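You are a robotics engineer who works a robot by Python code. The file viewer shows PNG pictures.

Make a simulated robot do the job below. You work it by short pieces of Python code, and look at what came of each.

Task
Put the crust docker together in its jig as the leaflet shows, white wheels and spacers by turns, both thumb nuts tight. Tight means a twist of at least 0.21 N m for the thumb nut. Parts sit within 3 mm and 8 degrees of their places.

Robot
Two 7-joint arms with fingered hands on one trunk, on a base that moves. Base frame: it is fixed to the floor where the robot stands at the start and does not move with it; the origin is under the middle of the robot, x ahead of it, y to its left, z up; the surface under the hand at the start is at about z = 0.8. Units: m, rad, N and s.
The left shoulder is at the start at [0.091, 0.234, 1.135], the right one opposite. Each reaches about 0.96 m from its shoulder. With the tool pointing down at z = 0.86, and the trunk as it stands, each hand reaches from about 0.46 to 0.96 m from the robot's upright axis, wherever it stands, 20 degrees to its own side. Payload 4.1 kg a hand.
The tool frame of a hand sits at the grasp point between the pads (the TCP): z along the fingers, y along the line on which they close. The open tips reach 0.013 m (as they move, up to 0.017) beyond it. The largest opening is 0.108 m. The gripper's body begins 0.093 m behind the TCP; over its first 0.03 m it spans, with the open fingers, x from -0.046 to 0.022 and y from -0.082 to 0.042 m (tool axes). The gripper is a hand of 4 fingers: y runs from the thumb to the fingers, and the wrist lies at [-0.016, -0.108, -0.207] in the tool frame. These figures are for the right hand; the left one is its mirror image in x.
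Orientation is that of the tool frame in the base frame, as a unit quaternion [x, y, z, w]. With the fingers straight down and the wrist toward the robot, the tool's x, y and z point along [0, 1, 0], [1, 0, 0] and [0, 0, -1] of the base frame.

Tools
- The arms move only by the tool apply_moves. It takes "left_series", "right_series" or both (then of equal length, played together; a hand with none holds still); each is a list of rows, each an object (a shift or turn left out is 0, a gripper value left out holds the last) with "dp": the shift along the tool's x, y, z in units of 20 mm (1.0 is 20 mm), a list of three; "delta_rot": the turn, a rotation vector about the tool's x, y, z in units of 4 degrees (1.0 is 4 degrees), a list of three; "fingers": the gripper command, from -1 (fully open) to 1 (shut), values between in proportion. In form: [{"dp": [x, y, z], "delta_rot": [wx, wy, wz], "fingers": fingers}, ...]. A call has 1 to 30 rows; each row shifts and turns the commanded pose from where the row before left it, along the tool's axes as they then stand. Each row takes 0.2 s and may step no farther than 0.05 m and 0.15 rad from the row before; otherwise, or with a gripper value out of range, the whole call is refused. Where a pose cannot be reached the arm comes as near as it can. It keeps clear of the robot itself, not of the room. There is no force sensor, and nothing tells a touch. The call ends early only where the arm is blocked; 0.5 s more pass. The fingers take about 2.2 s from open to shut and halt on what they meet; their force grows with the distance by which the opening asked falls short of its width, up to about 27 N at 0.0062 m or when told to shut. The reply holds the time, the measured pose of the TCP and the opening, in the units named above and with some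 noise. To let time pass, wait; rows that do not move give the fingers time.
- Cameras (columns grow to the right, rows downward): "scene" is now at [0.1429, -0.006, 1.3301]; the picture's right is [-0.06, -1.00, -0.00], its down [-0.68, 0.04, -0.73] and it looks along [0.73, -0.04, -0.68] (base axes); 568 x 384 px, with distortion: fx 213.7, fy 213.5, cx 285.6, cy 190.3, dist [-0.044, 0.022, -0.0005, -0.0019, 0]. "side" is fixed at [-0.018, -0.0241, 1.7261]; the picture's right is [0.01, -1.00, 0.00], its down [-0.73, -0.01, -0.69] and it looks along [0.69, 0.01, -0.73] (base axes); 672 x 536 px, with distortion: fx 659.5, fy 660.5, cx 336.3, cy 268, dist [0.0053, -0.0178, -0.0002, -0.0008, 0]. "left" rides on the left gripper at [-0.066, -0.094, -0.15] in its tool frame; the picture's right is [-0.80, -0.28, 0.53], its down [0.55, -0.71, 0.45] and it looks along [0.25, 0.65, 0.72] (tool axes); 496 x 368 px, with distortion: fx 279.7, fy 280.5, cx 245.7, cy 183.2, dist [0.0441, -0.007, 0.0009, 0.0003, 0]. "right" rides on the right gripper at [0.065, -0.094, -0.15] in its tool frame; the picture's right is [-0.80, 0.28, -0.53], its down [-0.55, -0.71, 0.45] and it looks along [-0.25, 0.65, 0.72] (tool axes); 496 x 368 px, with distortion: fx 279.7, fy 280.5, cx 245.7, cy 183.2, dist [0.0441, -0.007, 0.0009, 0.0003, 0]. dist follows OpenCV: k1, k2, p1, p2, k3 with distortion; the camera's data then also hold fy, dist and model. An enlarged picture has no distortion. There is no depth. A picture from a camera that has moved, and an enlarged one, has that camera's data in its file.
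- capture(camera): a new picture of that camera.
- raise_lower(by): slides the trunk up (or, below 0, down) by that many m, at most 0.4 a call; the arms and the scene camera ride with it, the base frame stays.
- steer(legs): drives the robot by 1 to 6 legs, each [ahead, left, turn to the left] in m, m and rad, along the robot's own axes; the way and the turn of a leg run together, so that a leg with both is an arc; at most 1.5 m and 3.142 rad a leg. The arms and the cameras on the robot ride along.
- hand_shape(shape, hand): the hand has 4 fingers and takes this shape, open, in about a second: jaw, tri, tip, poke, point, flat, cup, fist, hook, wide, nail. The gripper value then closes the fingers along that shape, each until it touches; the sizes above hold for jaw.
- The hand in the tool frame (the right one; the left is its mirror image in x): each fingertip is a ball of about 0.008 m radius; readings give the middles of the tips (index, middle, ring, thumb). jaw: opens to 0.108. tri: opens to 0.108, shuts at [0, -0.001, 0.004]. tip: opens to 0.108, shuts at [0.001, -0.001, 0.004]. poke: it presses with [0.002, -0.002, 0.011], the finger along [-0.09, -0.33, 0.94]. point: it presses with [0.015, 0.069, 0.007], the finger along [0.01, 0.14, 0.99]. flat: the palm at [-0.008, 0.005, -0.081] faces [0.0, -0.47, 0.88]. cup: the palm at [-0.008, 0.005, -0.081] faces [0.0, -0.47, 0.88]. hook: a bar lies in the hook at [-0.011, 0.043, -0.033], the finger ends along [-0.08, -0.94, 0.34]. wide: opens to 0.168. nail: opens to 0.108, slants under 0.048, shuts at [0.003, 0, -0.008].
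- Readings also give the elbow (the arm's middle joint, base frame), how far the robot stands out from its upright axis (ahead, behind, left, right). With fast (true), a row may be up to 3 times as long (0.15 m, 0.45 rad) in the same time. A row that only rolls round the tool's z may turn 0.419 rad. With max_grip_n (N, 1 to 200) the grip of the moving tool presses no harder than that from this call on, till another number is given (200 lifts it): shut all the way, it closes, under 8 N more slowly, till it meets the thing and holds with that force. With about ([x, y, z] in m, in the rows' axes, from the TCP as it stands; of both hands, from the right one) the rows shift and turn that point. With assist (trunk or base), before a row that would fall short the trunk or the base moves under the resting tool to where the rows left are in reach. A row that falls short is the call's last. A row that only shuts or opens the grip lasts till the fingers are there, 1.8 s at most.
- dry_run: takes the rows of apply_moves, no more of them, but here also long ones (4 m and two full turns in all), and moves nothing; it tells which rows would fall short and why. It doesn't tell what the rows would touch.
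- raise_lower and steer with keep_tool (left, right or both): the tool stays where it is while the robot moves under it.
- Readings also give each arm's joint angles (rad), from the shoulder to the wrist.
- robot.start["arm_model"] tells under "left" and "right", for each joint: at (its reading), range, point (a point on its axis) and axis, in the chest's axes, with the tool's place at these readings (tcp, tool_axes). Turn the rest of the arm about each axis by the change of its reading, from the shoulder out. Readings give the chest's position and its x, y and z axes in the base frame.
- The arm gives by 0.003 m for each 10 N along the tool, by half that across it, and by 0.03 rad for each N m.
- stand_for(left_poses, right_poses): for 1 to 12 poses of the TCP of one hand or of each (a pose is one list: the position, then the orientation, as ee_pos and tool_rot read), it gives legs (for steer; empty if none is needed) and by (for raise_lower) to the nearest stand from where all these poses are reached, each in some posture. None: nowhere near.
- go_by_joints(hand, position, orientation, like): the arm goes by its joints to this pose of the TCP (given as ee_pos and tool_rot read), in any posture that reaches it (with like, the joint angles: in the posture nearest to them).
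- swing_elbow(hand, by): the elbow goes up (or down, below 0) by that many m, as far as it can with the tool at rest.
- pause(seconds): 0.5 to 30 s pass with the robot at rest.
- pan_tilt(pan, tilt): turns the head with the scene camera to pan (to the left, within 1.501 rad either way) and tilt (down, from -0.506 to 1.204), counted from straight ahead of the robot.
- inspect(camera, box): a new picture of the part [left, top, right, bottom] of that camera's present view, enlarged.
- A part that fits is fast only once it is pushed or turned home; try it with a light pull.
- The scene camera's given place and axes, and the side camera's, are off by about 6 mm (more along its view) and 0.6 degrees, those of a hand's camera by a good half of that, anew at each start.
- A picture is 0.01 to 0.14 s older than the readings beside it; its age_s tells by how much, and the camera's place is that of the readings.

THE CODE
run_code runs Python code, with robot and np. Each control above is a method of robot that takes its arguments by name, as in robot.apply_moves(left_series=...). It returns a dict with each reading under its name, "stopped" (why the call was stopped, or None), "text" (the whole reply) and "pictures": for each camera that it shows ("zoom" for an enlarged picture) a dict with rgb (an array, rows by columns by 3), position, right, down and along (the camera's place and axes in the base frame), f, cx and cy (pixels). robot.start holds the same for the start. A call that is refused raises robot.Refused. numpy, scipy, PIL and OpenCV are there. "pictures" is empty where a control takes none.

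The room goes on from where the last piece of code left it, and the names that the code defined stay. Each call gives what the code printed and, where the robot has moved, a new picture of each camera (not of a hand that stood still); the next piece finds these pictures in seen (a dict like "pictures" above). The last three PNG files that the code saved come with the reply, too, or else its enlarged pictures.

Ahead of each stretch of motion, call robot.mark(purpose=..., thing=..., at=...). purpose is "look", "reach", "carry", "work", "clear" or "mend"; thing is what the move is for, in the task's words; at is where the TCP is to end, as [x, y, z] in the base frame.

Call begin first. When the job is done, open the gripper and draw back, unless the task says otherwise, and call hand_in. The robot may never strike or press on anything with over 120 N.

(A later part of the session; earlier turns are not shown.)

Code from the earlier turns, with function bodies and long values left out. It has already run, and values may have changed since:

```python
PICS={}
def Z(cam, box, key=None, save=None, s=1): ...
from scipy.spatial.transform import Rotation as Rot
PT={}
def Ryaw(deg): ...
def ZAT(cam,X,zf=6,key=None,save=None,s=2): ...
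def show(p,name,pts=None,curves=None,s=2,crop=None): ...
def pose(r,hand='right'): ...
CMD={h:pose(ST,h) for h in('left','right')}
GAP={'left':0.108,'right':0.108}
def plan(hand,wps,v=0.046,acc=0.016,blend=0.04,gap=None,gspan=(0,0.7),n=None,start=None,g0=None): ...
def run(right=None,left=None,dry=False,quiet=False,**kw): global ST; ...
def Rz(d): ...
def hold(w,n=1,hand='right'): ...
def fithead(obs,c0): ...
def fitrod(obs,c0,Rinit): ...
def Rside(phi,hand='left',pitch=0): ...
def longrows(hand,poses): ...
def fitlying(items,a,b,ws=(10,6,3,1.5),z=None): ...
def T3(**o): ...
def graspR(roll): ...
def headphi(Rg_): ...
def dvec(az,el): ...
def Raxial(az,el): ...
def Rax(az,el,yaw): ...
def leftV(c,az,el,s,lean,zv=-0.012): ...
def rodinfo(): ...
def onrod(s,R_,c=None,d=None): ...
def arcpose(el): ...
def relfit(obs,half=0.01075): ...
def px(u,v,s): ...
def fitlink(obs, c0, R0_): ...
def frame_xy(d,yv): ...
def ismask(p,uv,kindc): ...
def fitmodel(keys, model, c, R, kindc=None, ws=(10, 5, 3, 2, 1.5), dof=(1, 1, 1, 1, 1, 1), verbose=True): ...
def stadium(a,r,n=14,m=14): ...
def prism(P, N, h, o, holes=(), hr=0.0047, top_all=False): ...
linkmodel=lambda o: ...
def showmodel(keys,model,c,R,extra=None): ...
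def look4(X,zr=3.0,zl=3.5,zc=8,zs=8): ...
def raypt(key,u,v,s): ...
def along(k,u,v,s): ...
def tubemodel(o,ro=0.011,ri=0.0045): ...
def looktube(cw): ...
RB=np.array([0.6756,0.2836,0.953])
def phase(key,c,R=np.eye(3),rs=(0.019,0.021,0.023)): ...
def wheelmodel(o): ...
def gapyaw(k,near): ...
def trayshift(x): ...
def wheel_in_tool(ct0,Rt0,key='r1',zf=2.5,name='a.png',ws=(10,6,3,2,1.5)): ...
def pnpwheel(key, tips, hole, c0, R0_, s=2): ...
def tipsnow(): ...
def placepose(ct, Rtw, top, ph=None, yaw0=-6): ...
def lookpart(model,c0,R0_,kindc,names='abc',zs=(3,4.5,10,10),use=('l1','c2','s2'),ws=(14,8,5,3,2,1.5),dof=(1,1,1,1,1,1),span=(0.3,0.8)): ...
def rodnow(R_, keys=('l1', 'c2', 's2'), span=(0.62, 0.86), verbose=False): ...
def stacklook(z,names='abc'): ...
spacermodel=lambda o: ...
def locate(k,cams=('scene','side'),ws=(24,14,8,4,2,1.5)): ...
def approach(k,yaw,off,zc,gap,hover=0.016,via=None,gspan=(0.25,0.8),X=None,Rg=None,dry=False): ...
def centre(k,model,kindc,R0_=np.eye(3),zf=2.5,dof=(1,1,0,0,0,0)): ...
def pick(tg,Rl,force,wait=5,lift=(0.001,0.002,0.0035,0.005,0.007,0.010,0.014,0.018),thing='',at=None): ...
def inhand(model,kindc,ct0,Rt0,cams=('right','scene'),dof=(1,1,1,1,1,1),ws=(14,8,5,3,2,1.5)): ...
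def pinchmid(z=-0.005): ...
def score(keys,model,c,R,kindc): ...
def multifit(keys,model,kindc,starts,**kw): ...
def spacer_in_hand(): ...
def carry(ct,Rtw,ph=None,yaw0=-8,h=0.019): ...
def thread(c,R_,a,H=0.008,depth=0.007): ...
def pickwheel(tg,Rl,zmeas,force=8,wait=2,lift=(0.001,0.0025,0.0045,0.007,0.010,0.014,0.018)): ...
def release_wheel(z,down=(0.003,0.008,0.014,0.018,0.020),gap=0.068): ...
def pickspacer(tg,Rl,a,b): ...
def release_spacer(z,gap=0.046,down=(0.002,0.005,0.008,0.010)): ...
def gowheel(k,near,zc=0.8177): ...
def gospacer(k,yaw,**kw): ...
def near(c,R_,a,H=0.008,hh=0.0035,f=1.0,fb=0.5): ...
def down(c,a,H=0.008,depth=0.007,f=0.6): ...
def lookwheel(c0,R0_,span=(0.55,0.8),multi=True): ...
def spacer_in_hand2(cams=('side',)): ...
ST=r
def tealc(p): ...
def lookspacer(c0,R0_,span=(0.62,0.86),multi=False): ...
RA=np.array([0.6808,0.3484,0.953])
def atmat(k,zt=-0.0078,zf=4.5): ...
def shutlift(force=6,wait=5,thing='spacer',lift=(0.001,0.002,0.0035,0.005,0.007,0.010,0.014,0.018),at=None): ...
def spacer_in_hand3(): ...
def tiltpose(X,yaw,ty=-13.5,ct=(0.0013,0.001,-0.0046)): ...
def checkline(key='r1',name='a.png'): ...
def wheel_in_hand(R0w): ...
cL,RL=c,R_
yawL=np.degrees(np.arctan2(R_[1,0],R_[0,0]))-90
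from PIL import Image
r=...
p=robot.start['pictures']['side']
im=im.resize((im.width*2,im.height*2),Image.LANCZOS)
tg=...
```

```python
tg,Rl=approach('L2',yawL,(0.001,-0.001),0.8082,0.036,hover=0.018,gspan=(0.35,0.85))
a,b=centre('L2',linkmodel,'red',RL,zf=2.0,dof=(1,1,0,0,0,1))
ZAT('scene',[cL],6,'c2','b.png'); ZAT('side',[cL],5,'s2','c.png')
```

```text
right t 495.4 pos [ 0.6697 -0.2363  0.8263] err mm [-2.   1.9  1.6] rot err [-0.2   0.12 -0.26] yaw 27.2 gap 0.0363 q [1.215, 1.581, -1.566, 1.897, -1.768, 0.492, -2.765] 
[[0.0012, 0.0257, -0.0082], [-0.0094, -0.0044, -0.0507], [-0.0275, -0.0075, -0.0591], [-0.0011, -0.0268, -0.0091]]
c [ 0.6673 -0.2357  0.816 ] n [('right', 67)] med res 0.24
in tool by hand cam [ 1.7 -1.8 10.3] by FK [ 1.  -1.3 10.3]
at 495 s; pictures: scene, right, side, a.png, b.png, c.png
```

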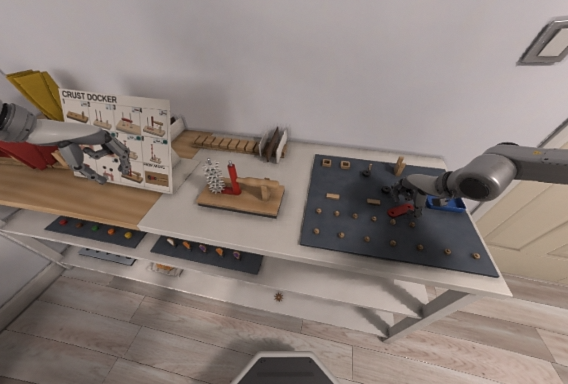

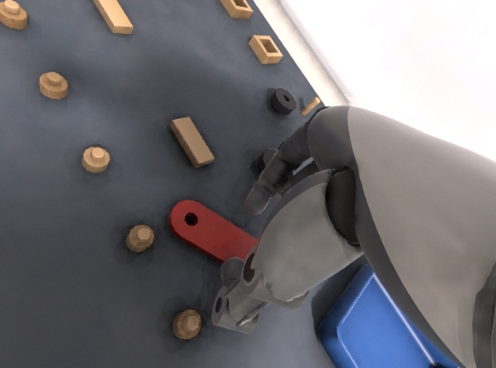

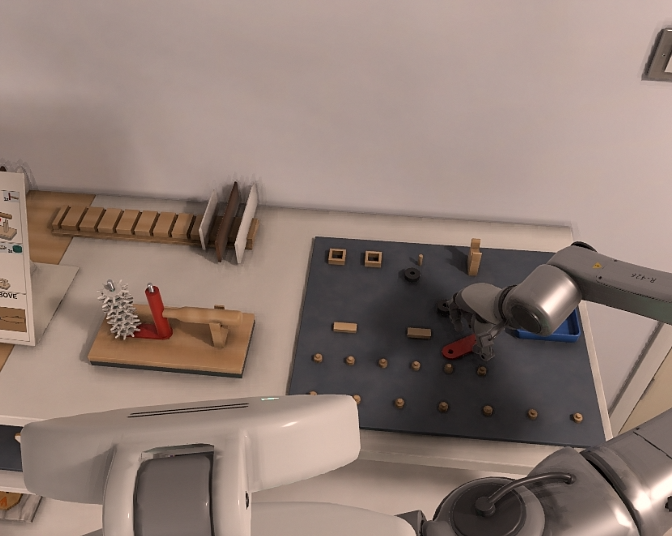

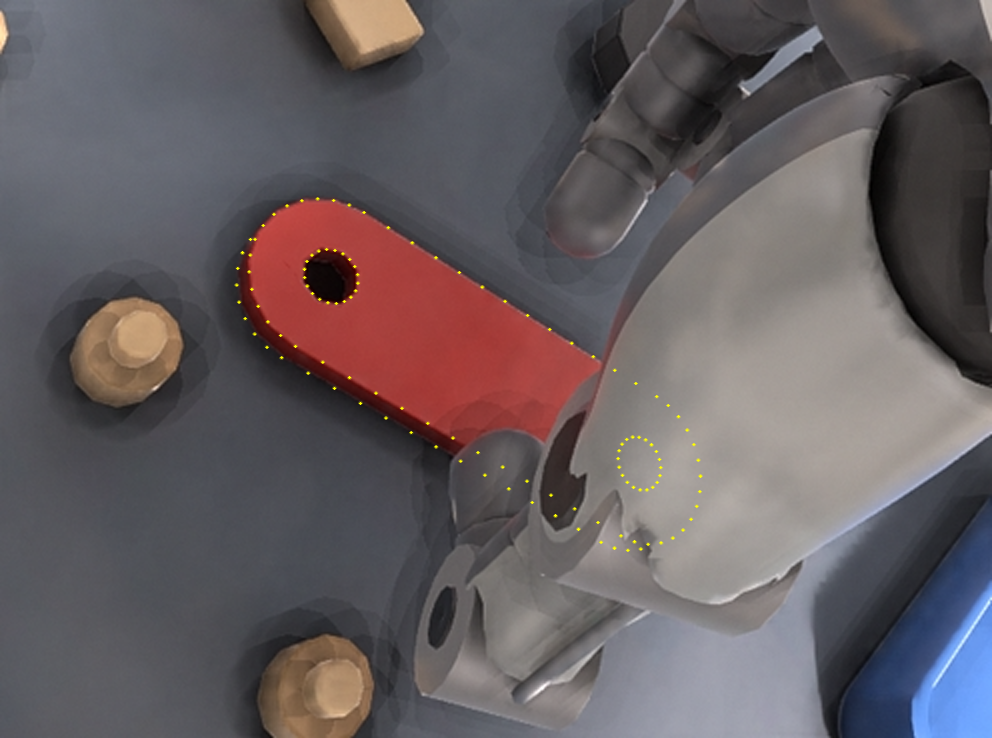

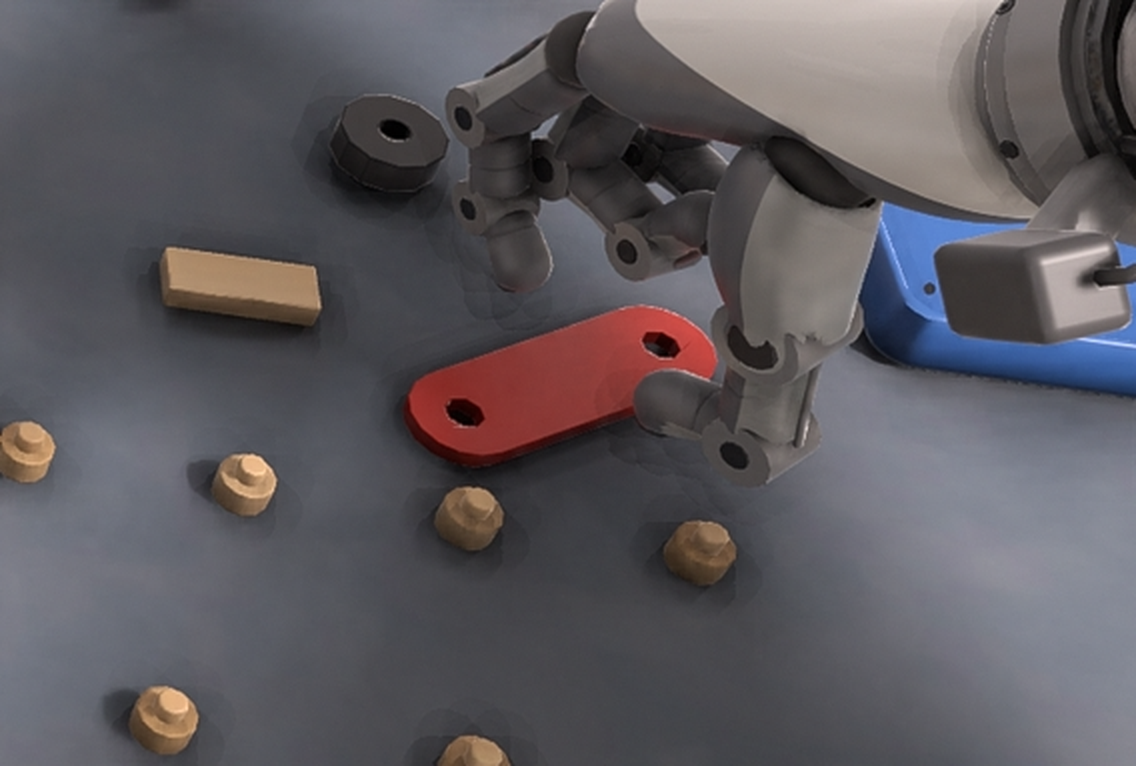

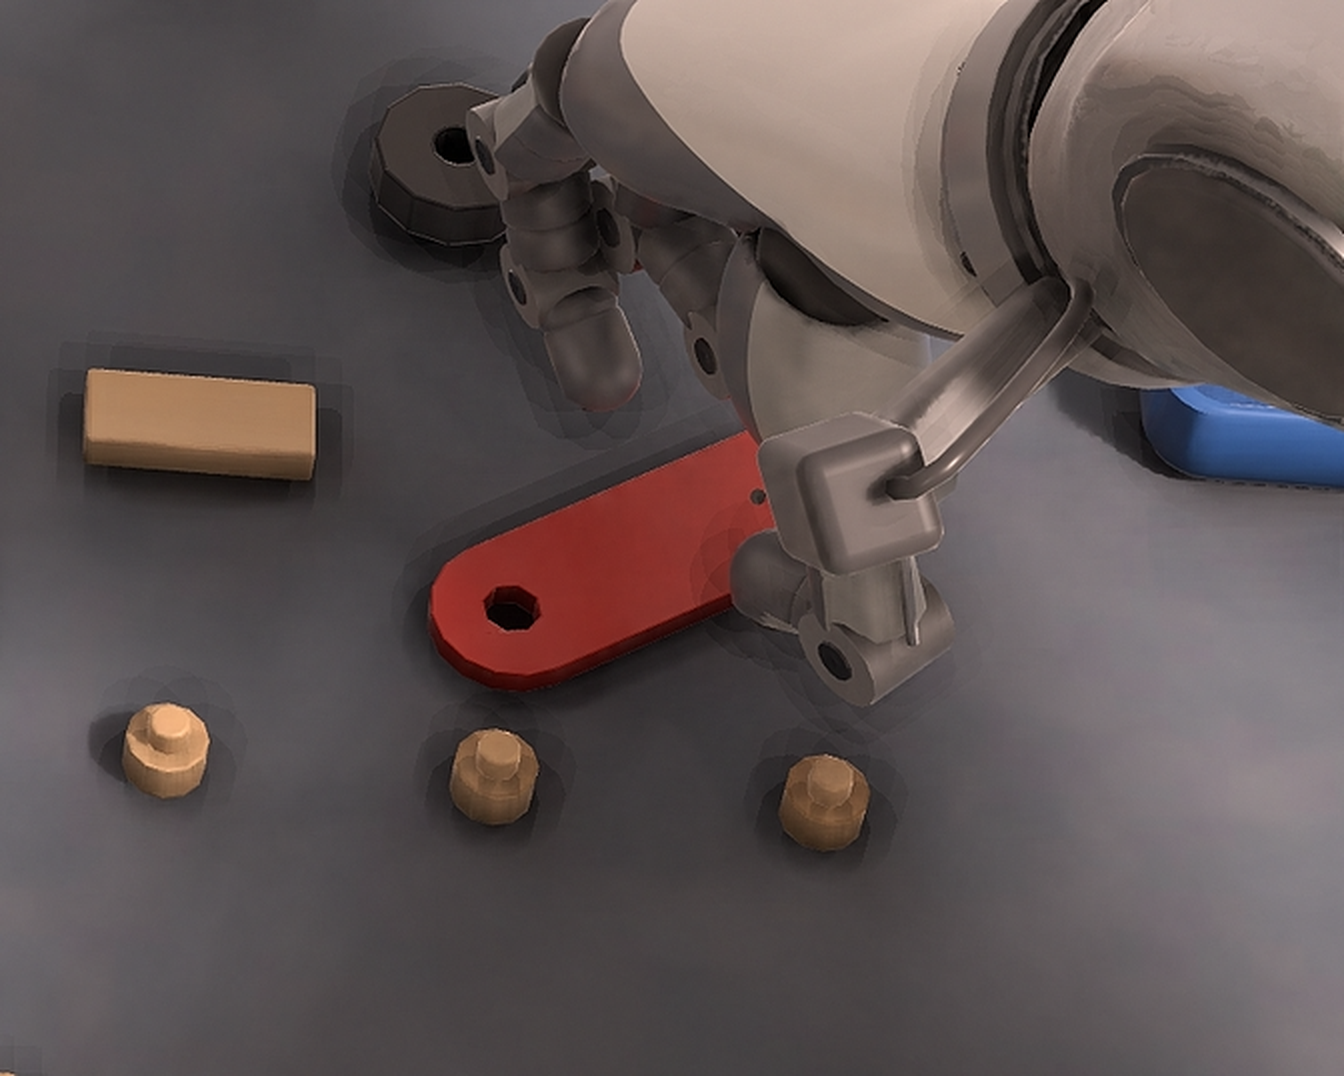

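```python
tg2=tg+Rl@np.array([0.0008,0,0])
r=pick(tg2,Rl,8,wait=4,thing='second link',at=[0.678,0.316,0.94])
pm,Rm=pose(ST)
c0=pm+Rm@np.array([0.001,0,-0.008])
ZAT('right',[c0],2.0,'r1'); ZAT('scene',[c0],6,'c2'); ZAT('side',[c0],5,'s2')
for k,nm in zip(['r1','c2','s2'],'abc'): show(PICS[k],nm+'.png',{'c':c0},s=2 if k!='s2' else 1.5)
```

```text
right t 496.7 pos [ 0.6706 -0.235   0.8101] err mm [-0.7  2.4  3.4] rot err [ 0.   0.  -0.2] yaw 27.2 gap 0.0362 q [1.189, 1.557, -1.567, 1.883, -1.812, 0.471, -2.733] 
[[0.0012, 0.0257, -0.0082], [-0.0094, -0.0044, -0.0507], [-0.0275, -0.0075, -0.0591], [-0.0011, -0.0268, -0.0091]]
right t 498.0 pos [ 0.6709 -0.2349  0.8102] err mm [-0.4  2.5  3.5] rot err [-0.22 -0.14 -0.26] yaw 27.2 gap 0.0234 q [1.19, 1.557, -1.567, 1.883, -1.812, 0.471, -2.733] 
[[0.0028, 0.0188, -0.0081], [-0.0098, -0.004, -0.0545], [-0.0269, -0.0075, -0.0632], [-0.0002, -0.0192, -0.0099]]
right t 500.1 pos [ 0.6694 -0.2356  0.8278] err mm [-1.9  1.8  3.1] rot err [-0.16 -0.04 -0.1 ] yaw 27.3 gap 0.0201 q [1.21, 1.58, -1.555, 1.899, -1.77, 0.499, -2.763] 
[[0.0018, 0.0177, -0.0065], [-0.0095, -0.002, -0.0635], [-0.0271, -0.0055, -0.0698], [-0.0002, -0.0192, -0.0099]]
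at 500 s; pictures: scene, right, side, a.png, b.png, c.png
```

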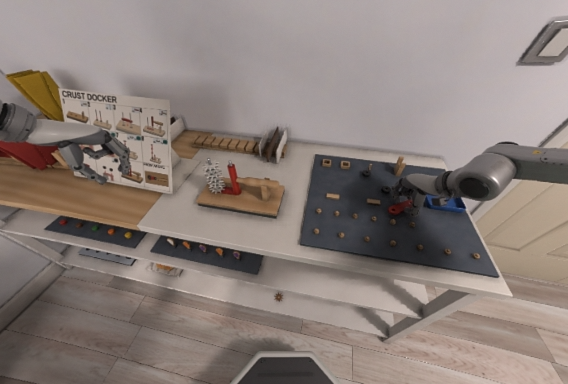

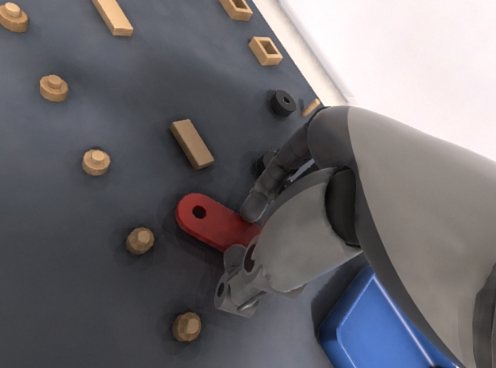

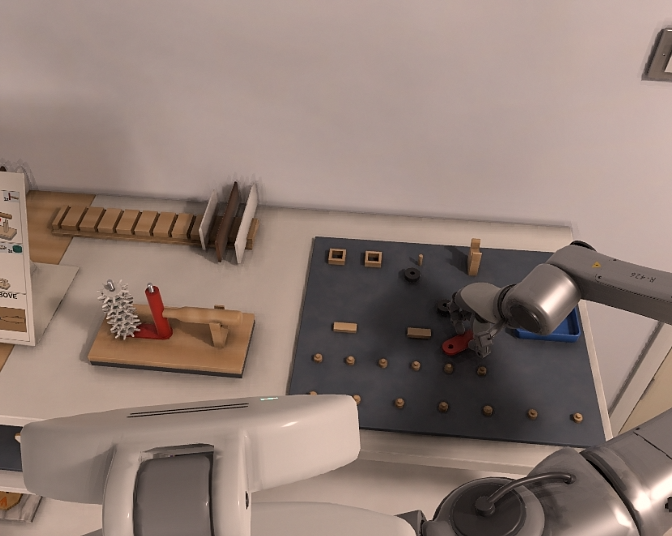

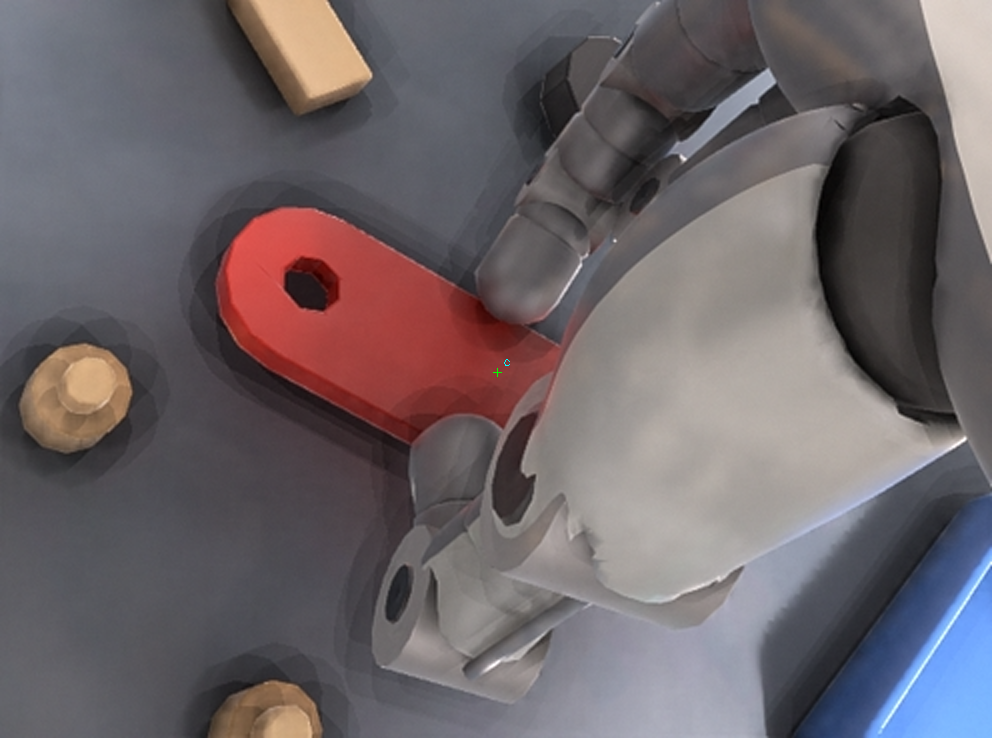

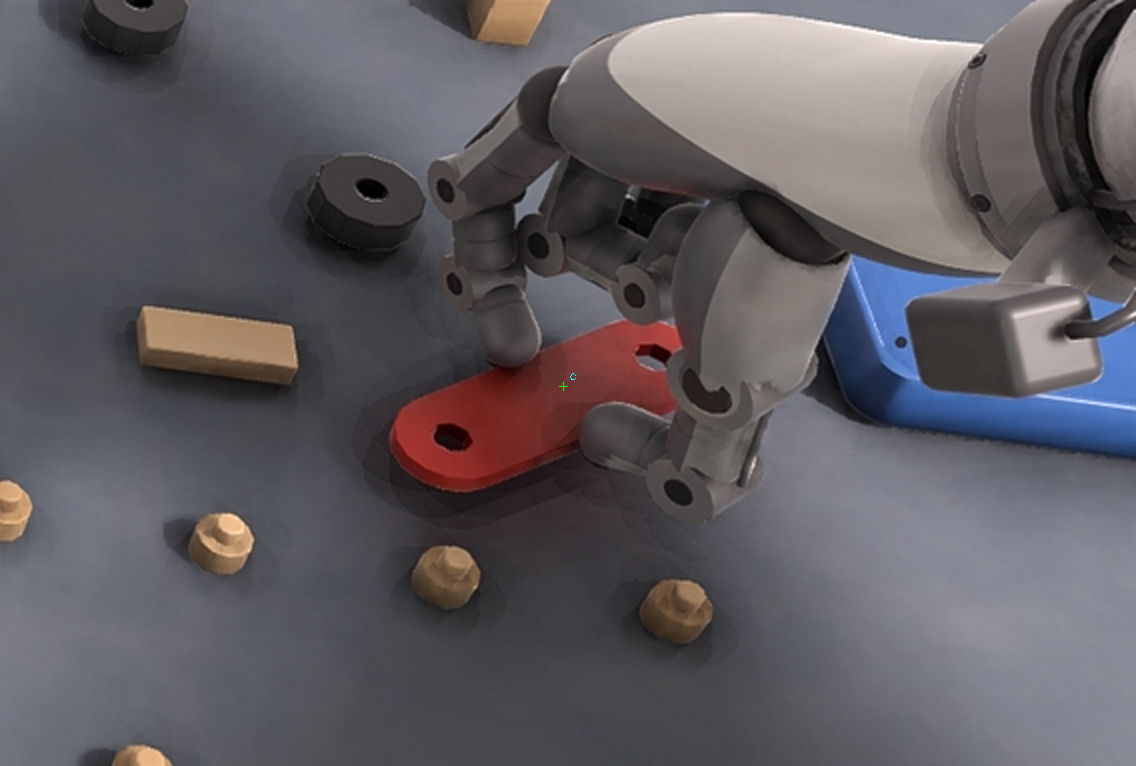

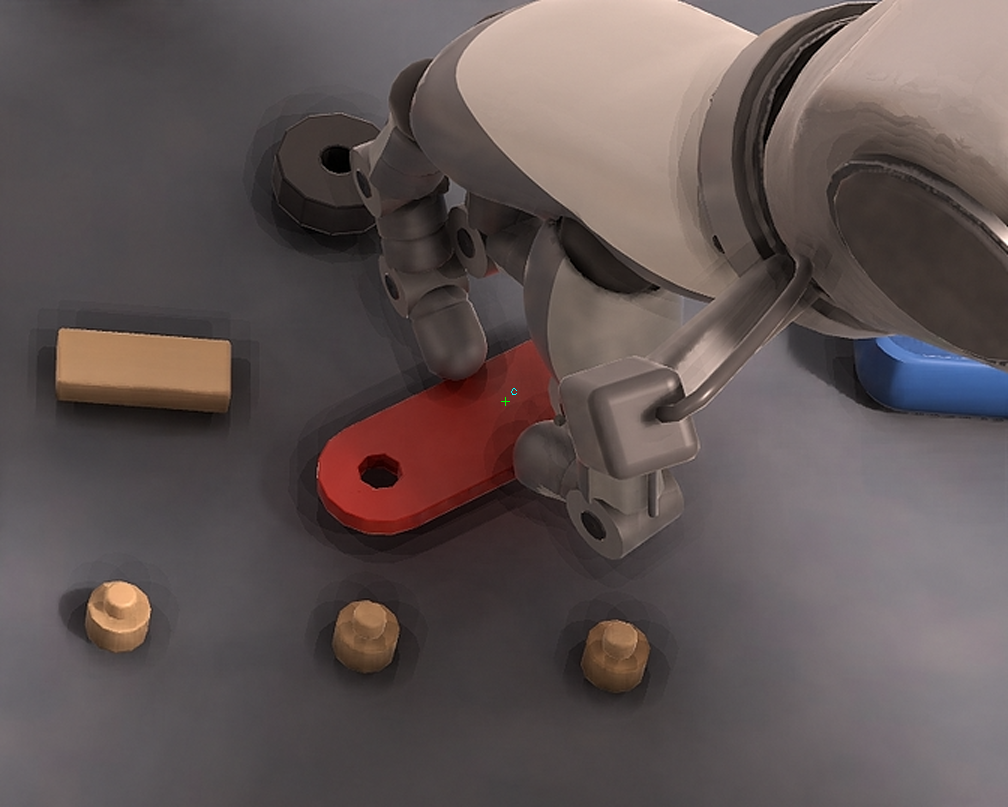

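```python
starts=[(pm+Rm@np.array([0.001,0,z]),RL@Rot.from_euler('x',a,degrees=True).as_matrix()) for z in(-0.006,-0.003) for a in(-15,0,15)]
c,R_=multifit(['r1','c2','s2'],linkmodel,'red',starts)
showmodel(['r1','c2','s2'],linkmodel,c,R_)
ct=Rm.T@(c-pm); Rtw=Rm.T@R_
print('ct mm',(ct*1000).round(1)); print(Rtw.round(3)); print('normal in base',R_[:,2], 'axis',R_[:,0])
f=np.array(ST['right_fingertips'])
for i in(0,3): print(i,(Rtw.T@(f[i]-ct)*1000).round(1))
```

```text
score 199.0
ct mm [ 0.3  1.1 -2.2]
[[ 0.998 -0.006  0.063]
 [-0.009 -0.999  0.042]
 [ 0.062 -0.043 -0.997]]
normal in base [0.0082 0.0779 0.9969] axis [-0.4662  0.8823 -0.0651]
0 [  1.  -16.4   5.1]
3 [-0.8 20.6  6.8]
at 500 s; pictures: a.png, b.png, c.png
```

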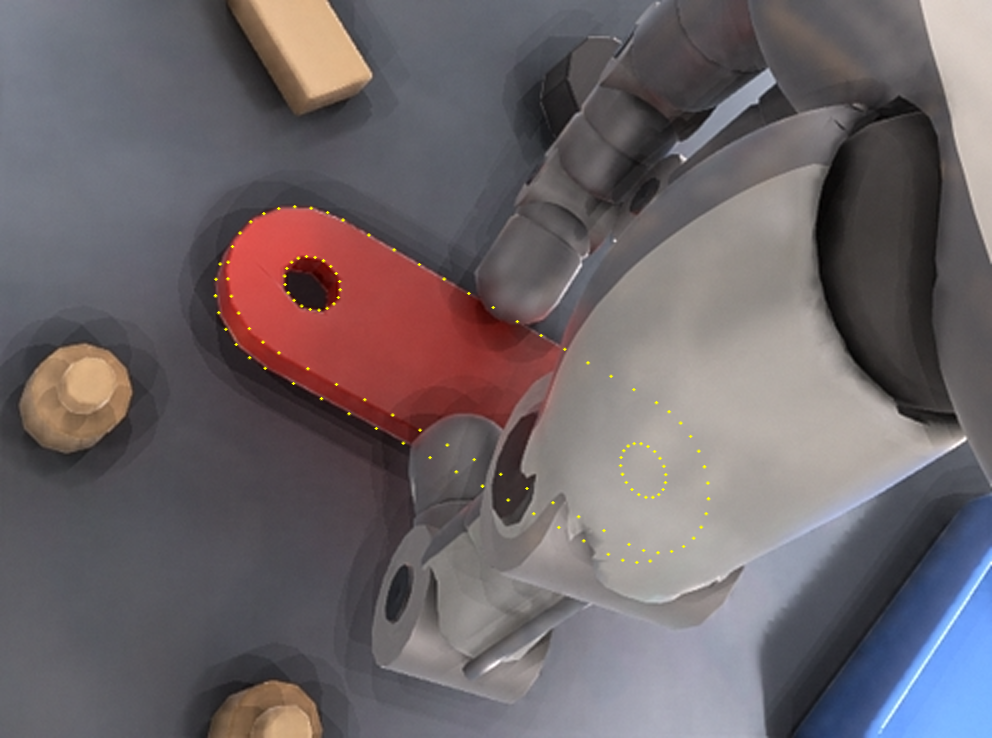

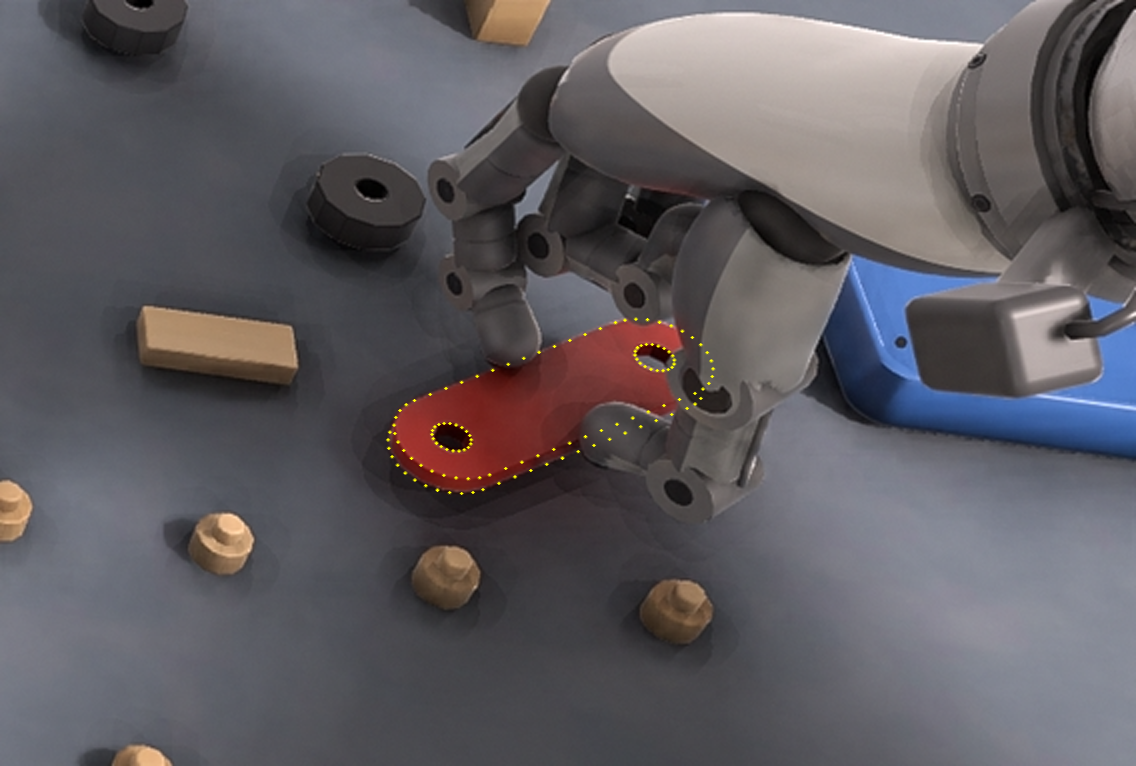

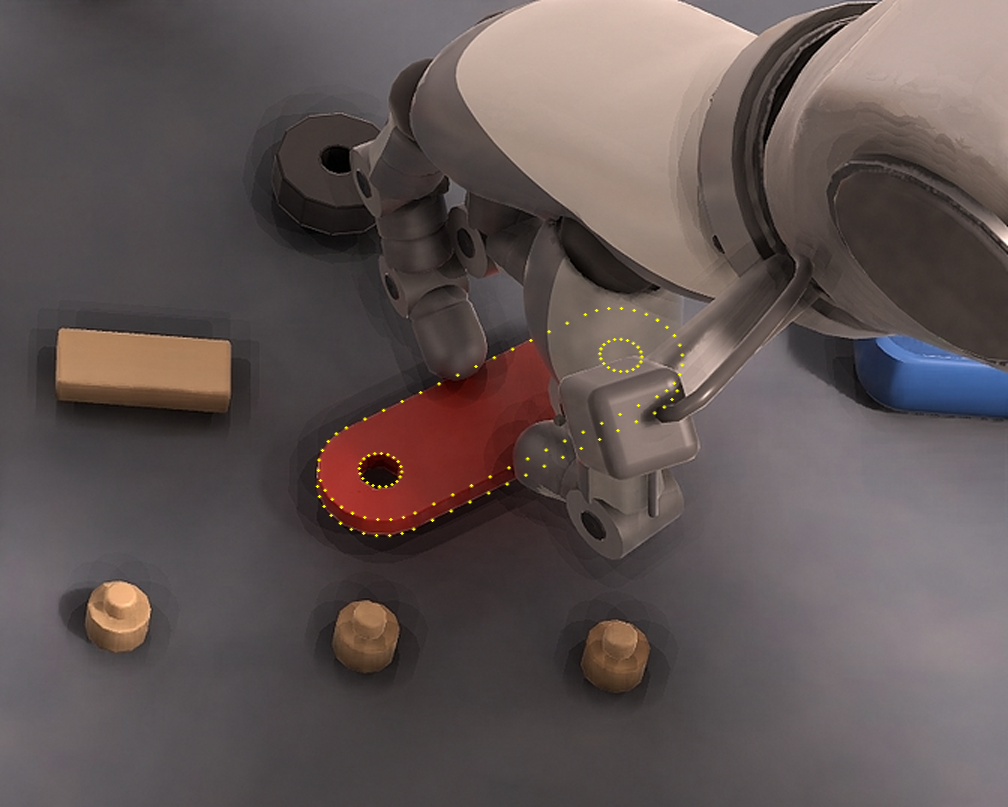

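```python
import time
time.sleep(1.0)
ZAT('right',[c],4.0,'r2'); ZAT('scene',[c],14,'c3'); ZAT('side',[c],12,'s3')
c2_,R2_=fitmodel(['r2','c3','s3'],linkmodel,c,R_,'red',ws=(8,5,3,2,1.5))
print((c2_-c)*1000, R2_[:,2])
for k,nm in zip(['r2','c3','s3'],'abc'): show(PICS[k],nm+'.png',None,s=2 if k!='s3' else 1.5)
```

```text
c [ 0.6702 -0.2348  0.83  ] n [('right', 41), ('scene', 84), ('side', 54)] med res 0.27
[ 0.0205  0.031  -0.0174] [0.0107 0.0742 0.9972]
at 500 s; pictures: a.png, b.png, c.png
```

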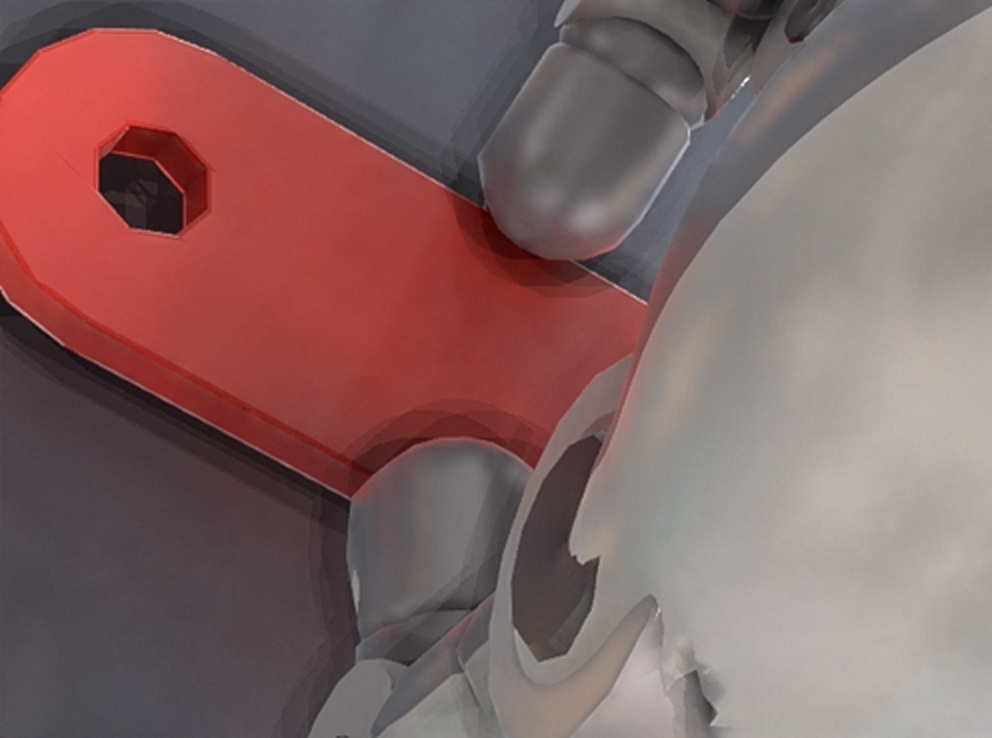

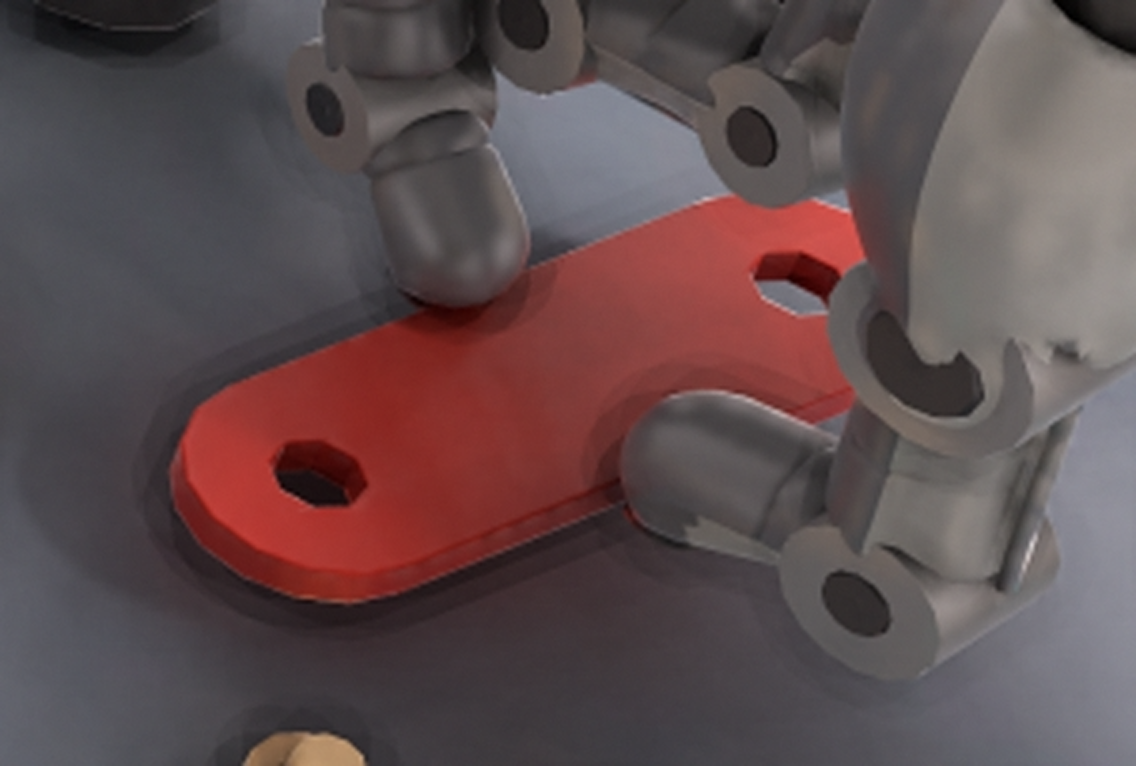

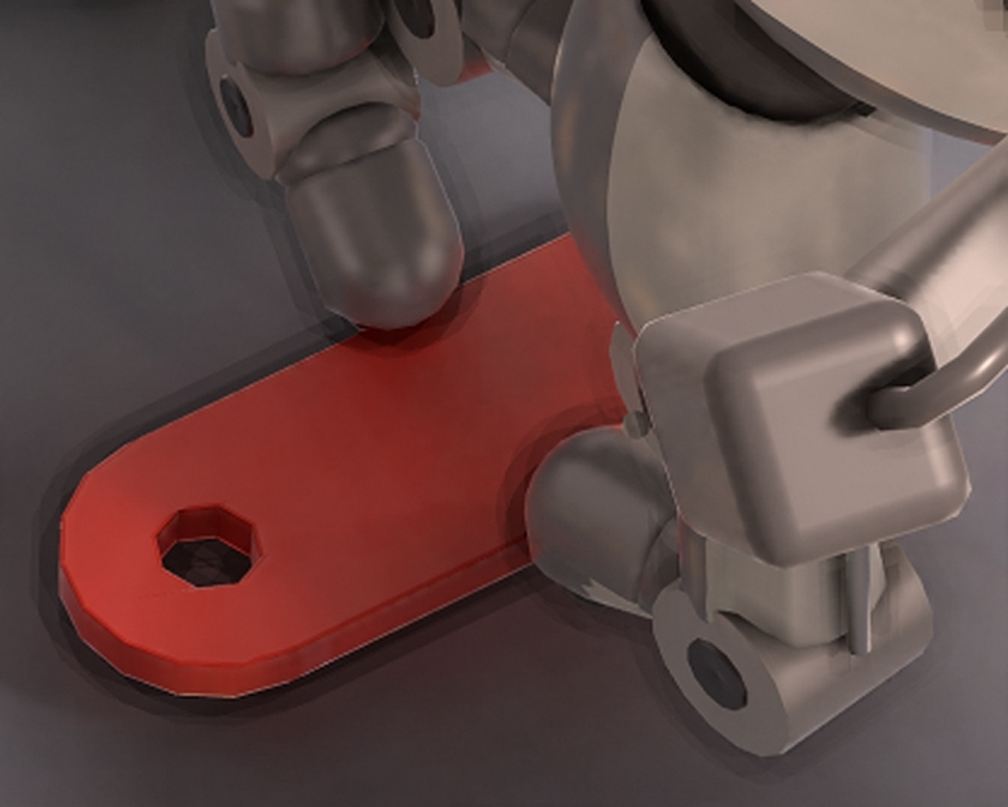

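```python
MID=(RA+RB)/2; azJ=np.degrees(np.arctan2(*(RA-RB)[[1,0]])); print(MID,azJ,np.linalg.norm(RA-RB))
ctL=ct+np.array([0,0,-0.0008]); RtwL=Rtw
tgJ,Rt=placepose(ctL,RtwL,MID+[0,0,0.017],azJ,-5)
p0,Rc0=CMD['right']
seq=plan('right',[(np.array([0.672,-0.17,0.868]),Rc0,0.04),(np.array([0.675,0.16,0.985]),Rt,0.06),(tgJ+[0,0,0.018],Rt,0.025),(tgJ,Rt)],v=0.036,acc=0.007)
print(len(seq)); print(np.array([s[0] for s in seq]).round(3))
run(right=seq,dry=True)
```

```text
[0.6782 0.316  0.953 ] 85.41202187592754 0.06500830716146973
23
[[ 0.671 -0.234  0.827]
 [ 0.671 -0.225  0.833]
 [ 0.672 -0.211  0.842]
 [ 0.672 -0.191  0.854]
 [ 0.672 -0.164  0.868]
 [ 0.672 -0.133  0.881]
 [ 0.673 -0.1    0.893]
 [ 0.673 -0.068  0.904]
 [ 0.673 -0.035  0.916]
 [ 0.674 -0.003  0.927]
 [ 0.674  0.03   0.939]
 [ 0.674  0.062  0.95 ]
 [ 0.674  0.095  0.962]
 [ 0.675  0.128  0.973]
 [ 0.675  0.161  0.98 ]
 [ 0.676  0.196  0.984]
 [ 0.677  0.229  0.984]
 [ 0.677  0.259  0.984]
 [ 0.678  0.283  0.984]
 [ 0.678  0.301  0.984]
 [ 0.679  0.313  0.978]
 [ 0.679  0.314  0.969]
 [ 0.679  0.314  0.966]]
23 rows: every row is in reach
right fingertips at the last pose, as now bent (base frame): [[0.695, 0.316, 0.975], [0.672, 0.304, 1.029], [0.667, 0.286, 1.035], [0.658, 0.318, 0.975]]
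at 500 s; pictures: scene, side
```

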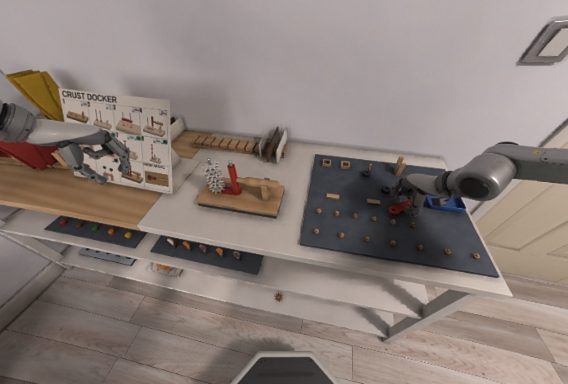

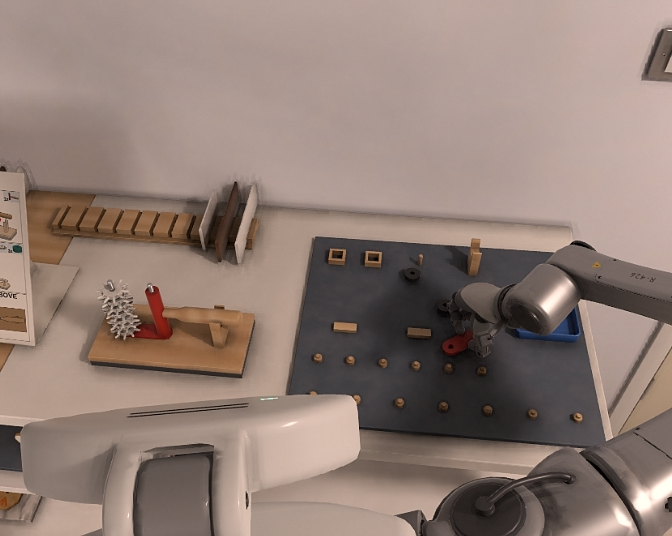

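```python
X=MID+[0,0,-0.008]
ZAT('left',[X],3.2,'l0'); ZAT('scene',[X],9,'c0'); ZAT('side',[X],8,'s0')
th=np.linspace(0,2*np.pi,24,endpoint=False)
def circ(C,r): return np.array(C)+r*np.c_[np.cos(th),np.sin(th),0*th]
for k,nm in zip(['l0','c0','s0'],'abc'): show(PICS[k],nm+'.png',{'A':RA,'B':RB},[circ(RA,0.0035),circ(RB,0.0035)],s=2 if k!='s0' else 1.5)
print(rodnow(RA,('l0','c0','s0'),span=(0.9,0.98)),rodnow(RB,('l0','c0','s0'),span=(0.9,0.98)))
```

```text
[0.6815 0.3489 0.953 ] [0.6758 0.2833 0.953 ]
at 500 s; pictures: a.png, b.png, c.png
```

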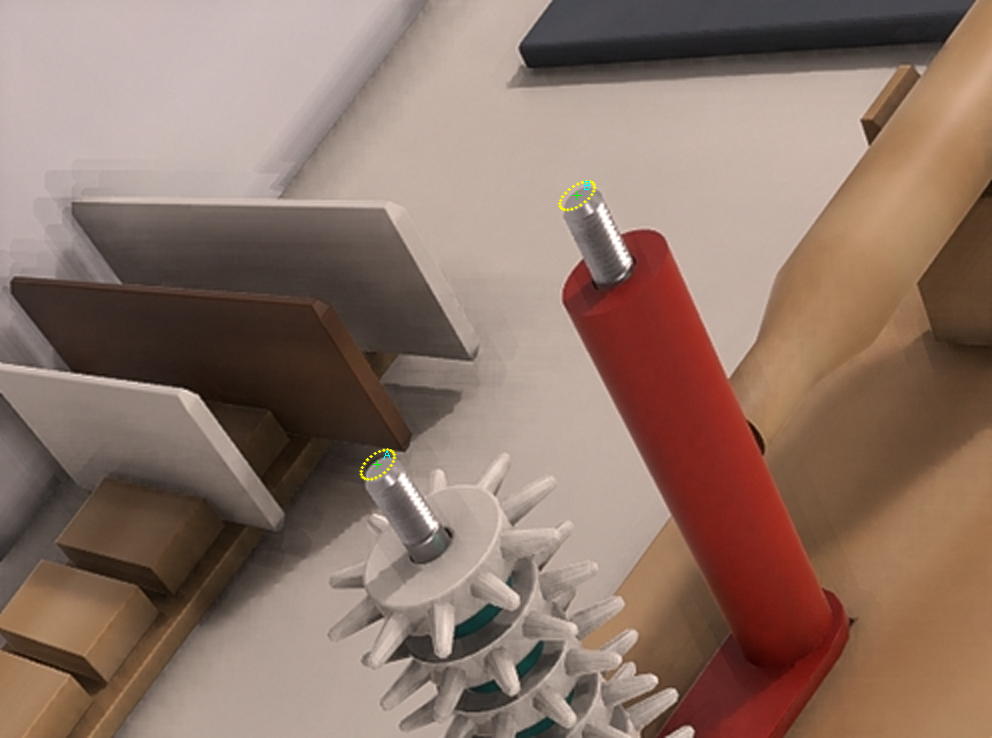

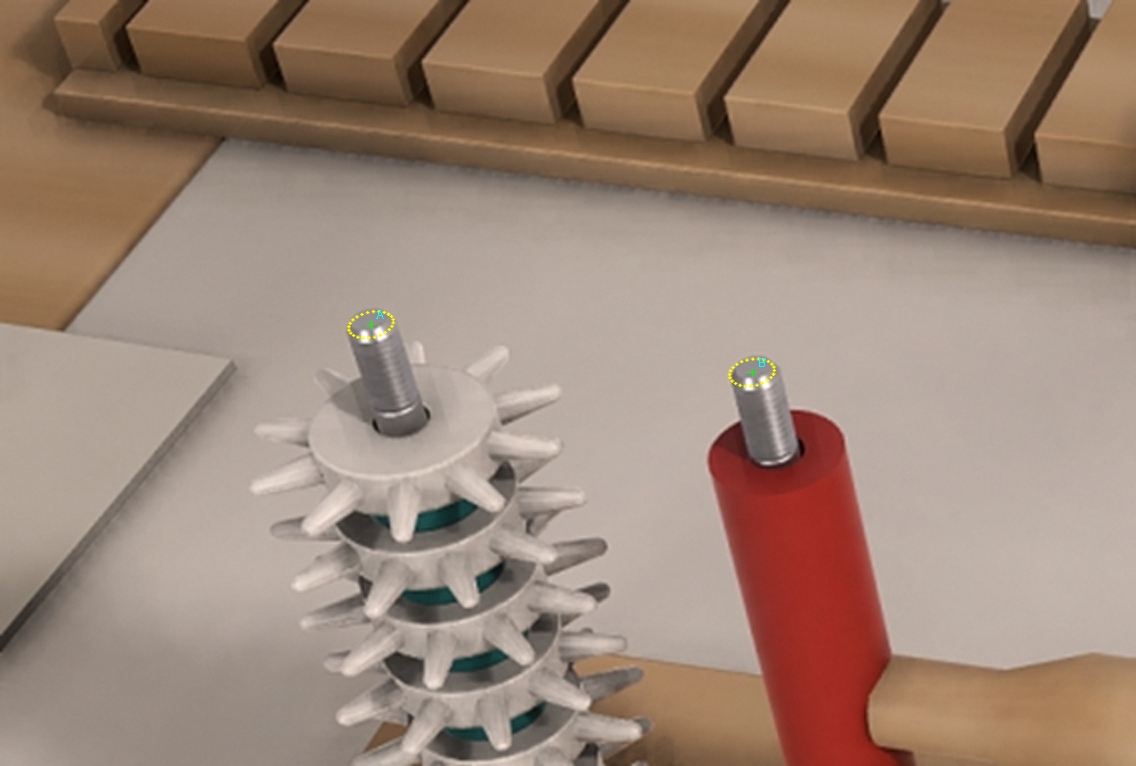

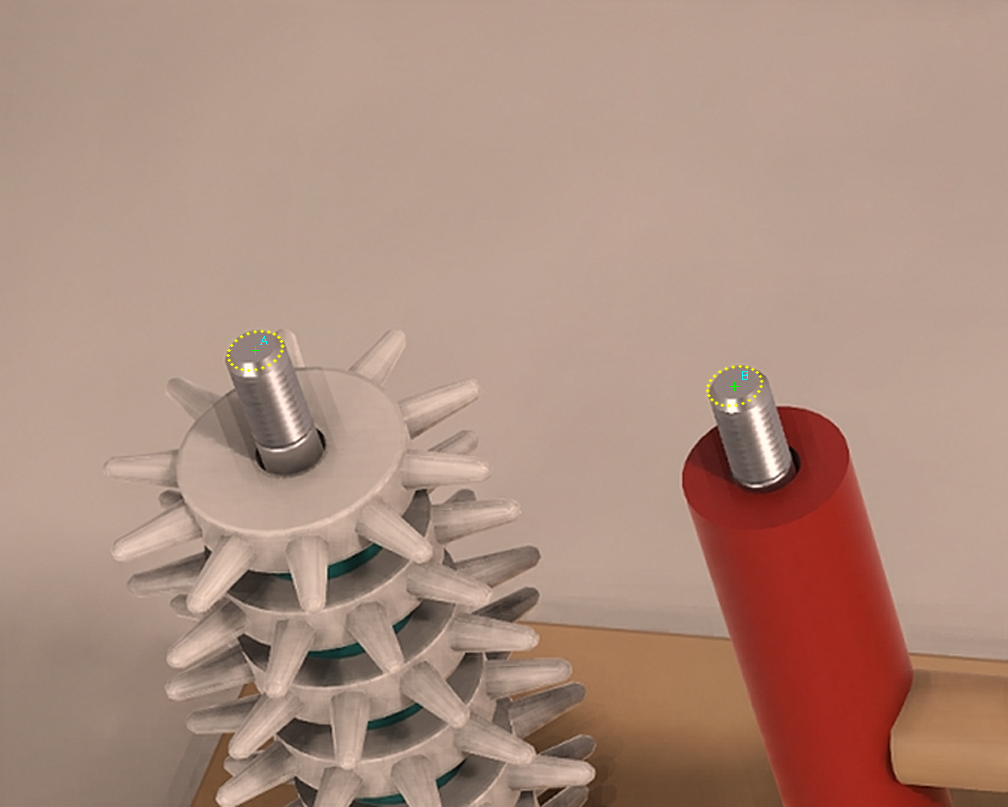

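```python
RA2=np.array([0.6810,0.3486,0.953]); RB2=np.array([0.6757,0.2835,0.953]); MID=(RA2+RB2)/2; azJ=np.degrees(np.arctan2(*(RA2-RB2)[[1,0]]))
robot.mark(purpose='carry',thing='second link',at=[float(MID[0]),float(MID[1]),0.94])
r=run(right=seq); print(r['right_fingertips'])
pm,Rm=pose(ST); c0=pm+Rm@ctL; R0_=Rm@RtwL
def looklink(c0,R0_,ws=(14,8,5,3,2,1.5)):
    X=np.array(c0)+[0,0,-0.010]
    ZAT('right',[c0],2.2,'r1'); ZAT('left',[X],3.0,'l1'); ZAT('scene',[X],8,'c2'); ZAT('side',[X],7,'s2')
    c,R_=fitmodel(['l1','c2','s2'],linkmodel,c0,R0_,'red',ws=ws)
    showmodel(['r1','l1','c2'],linkmodel,c,R_,{'A':RA2,'B':RB2})
    for nm,sg,T in(('A',1,RA2),('B',-1,RB2)): print(nm,'hole bottom - tip mm',((c+sg*0.0325*R_[:,0]-0.005*R_[:,2]-T)*1000).round(1))
    print('normal',R_[:,2].round(3),'az',np.degrees(np.arctan2(R_[1,0],R_[0,0])).round(2))
    return c,R_
c,R_=looklink(c0,R0_); print('in tool',(Rm.T@(c-pm)*1000).round(1))
```

```text
right t 506.0 pos [0.6779 0.3156 0.9661] err mm [-0.7  1.7  0.5] rot err [-0.15  0.08 -0.08] yaw -5.2 gap 0.0194 q [1.792, 0.22, -1.333, 1.258, -2.061, 1.52, -1.496] 
[[0.0018, 0.0177, -0.0065], [-0.0095, -0.002, -0.0635], [-0.0271, -0.0055, -0.0698], [0.0001, -0.0192, -0.0086]]
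c [0.6785 0.3162 0.9689] n [('left', 54), ('scene', 72), ('side', 60)] med res 0.24
A hole bottom - tip mm [-0.6 -0.6  7.9]
B hole bottom - tip mm [ 0.6 -0.1 14. ]
normal [0.02  0.093 0.995] az 86.41
in tool [ 0.8  0.6 -2.7]
at 506 s; pictures: scene, right, side, a.png, b.png, c.png
```

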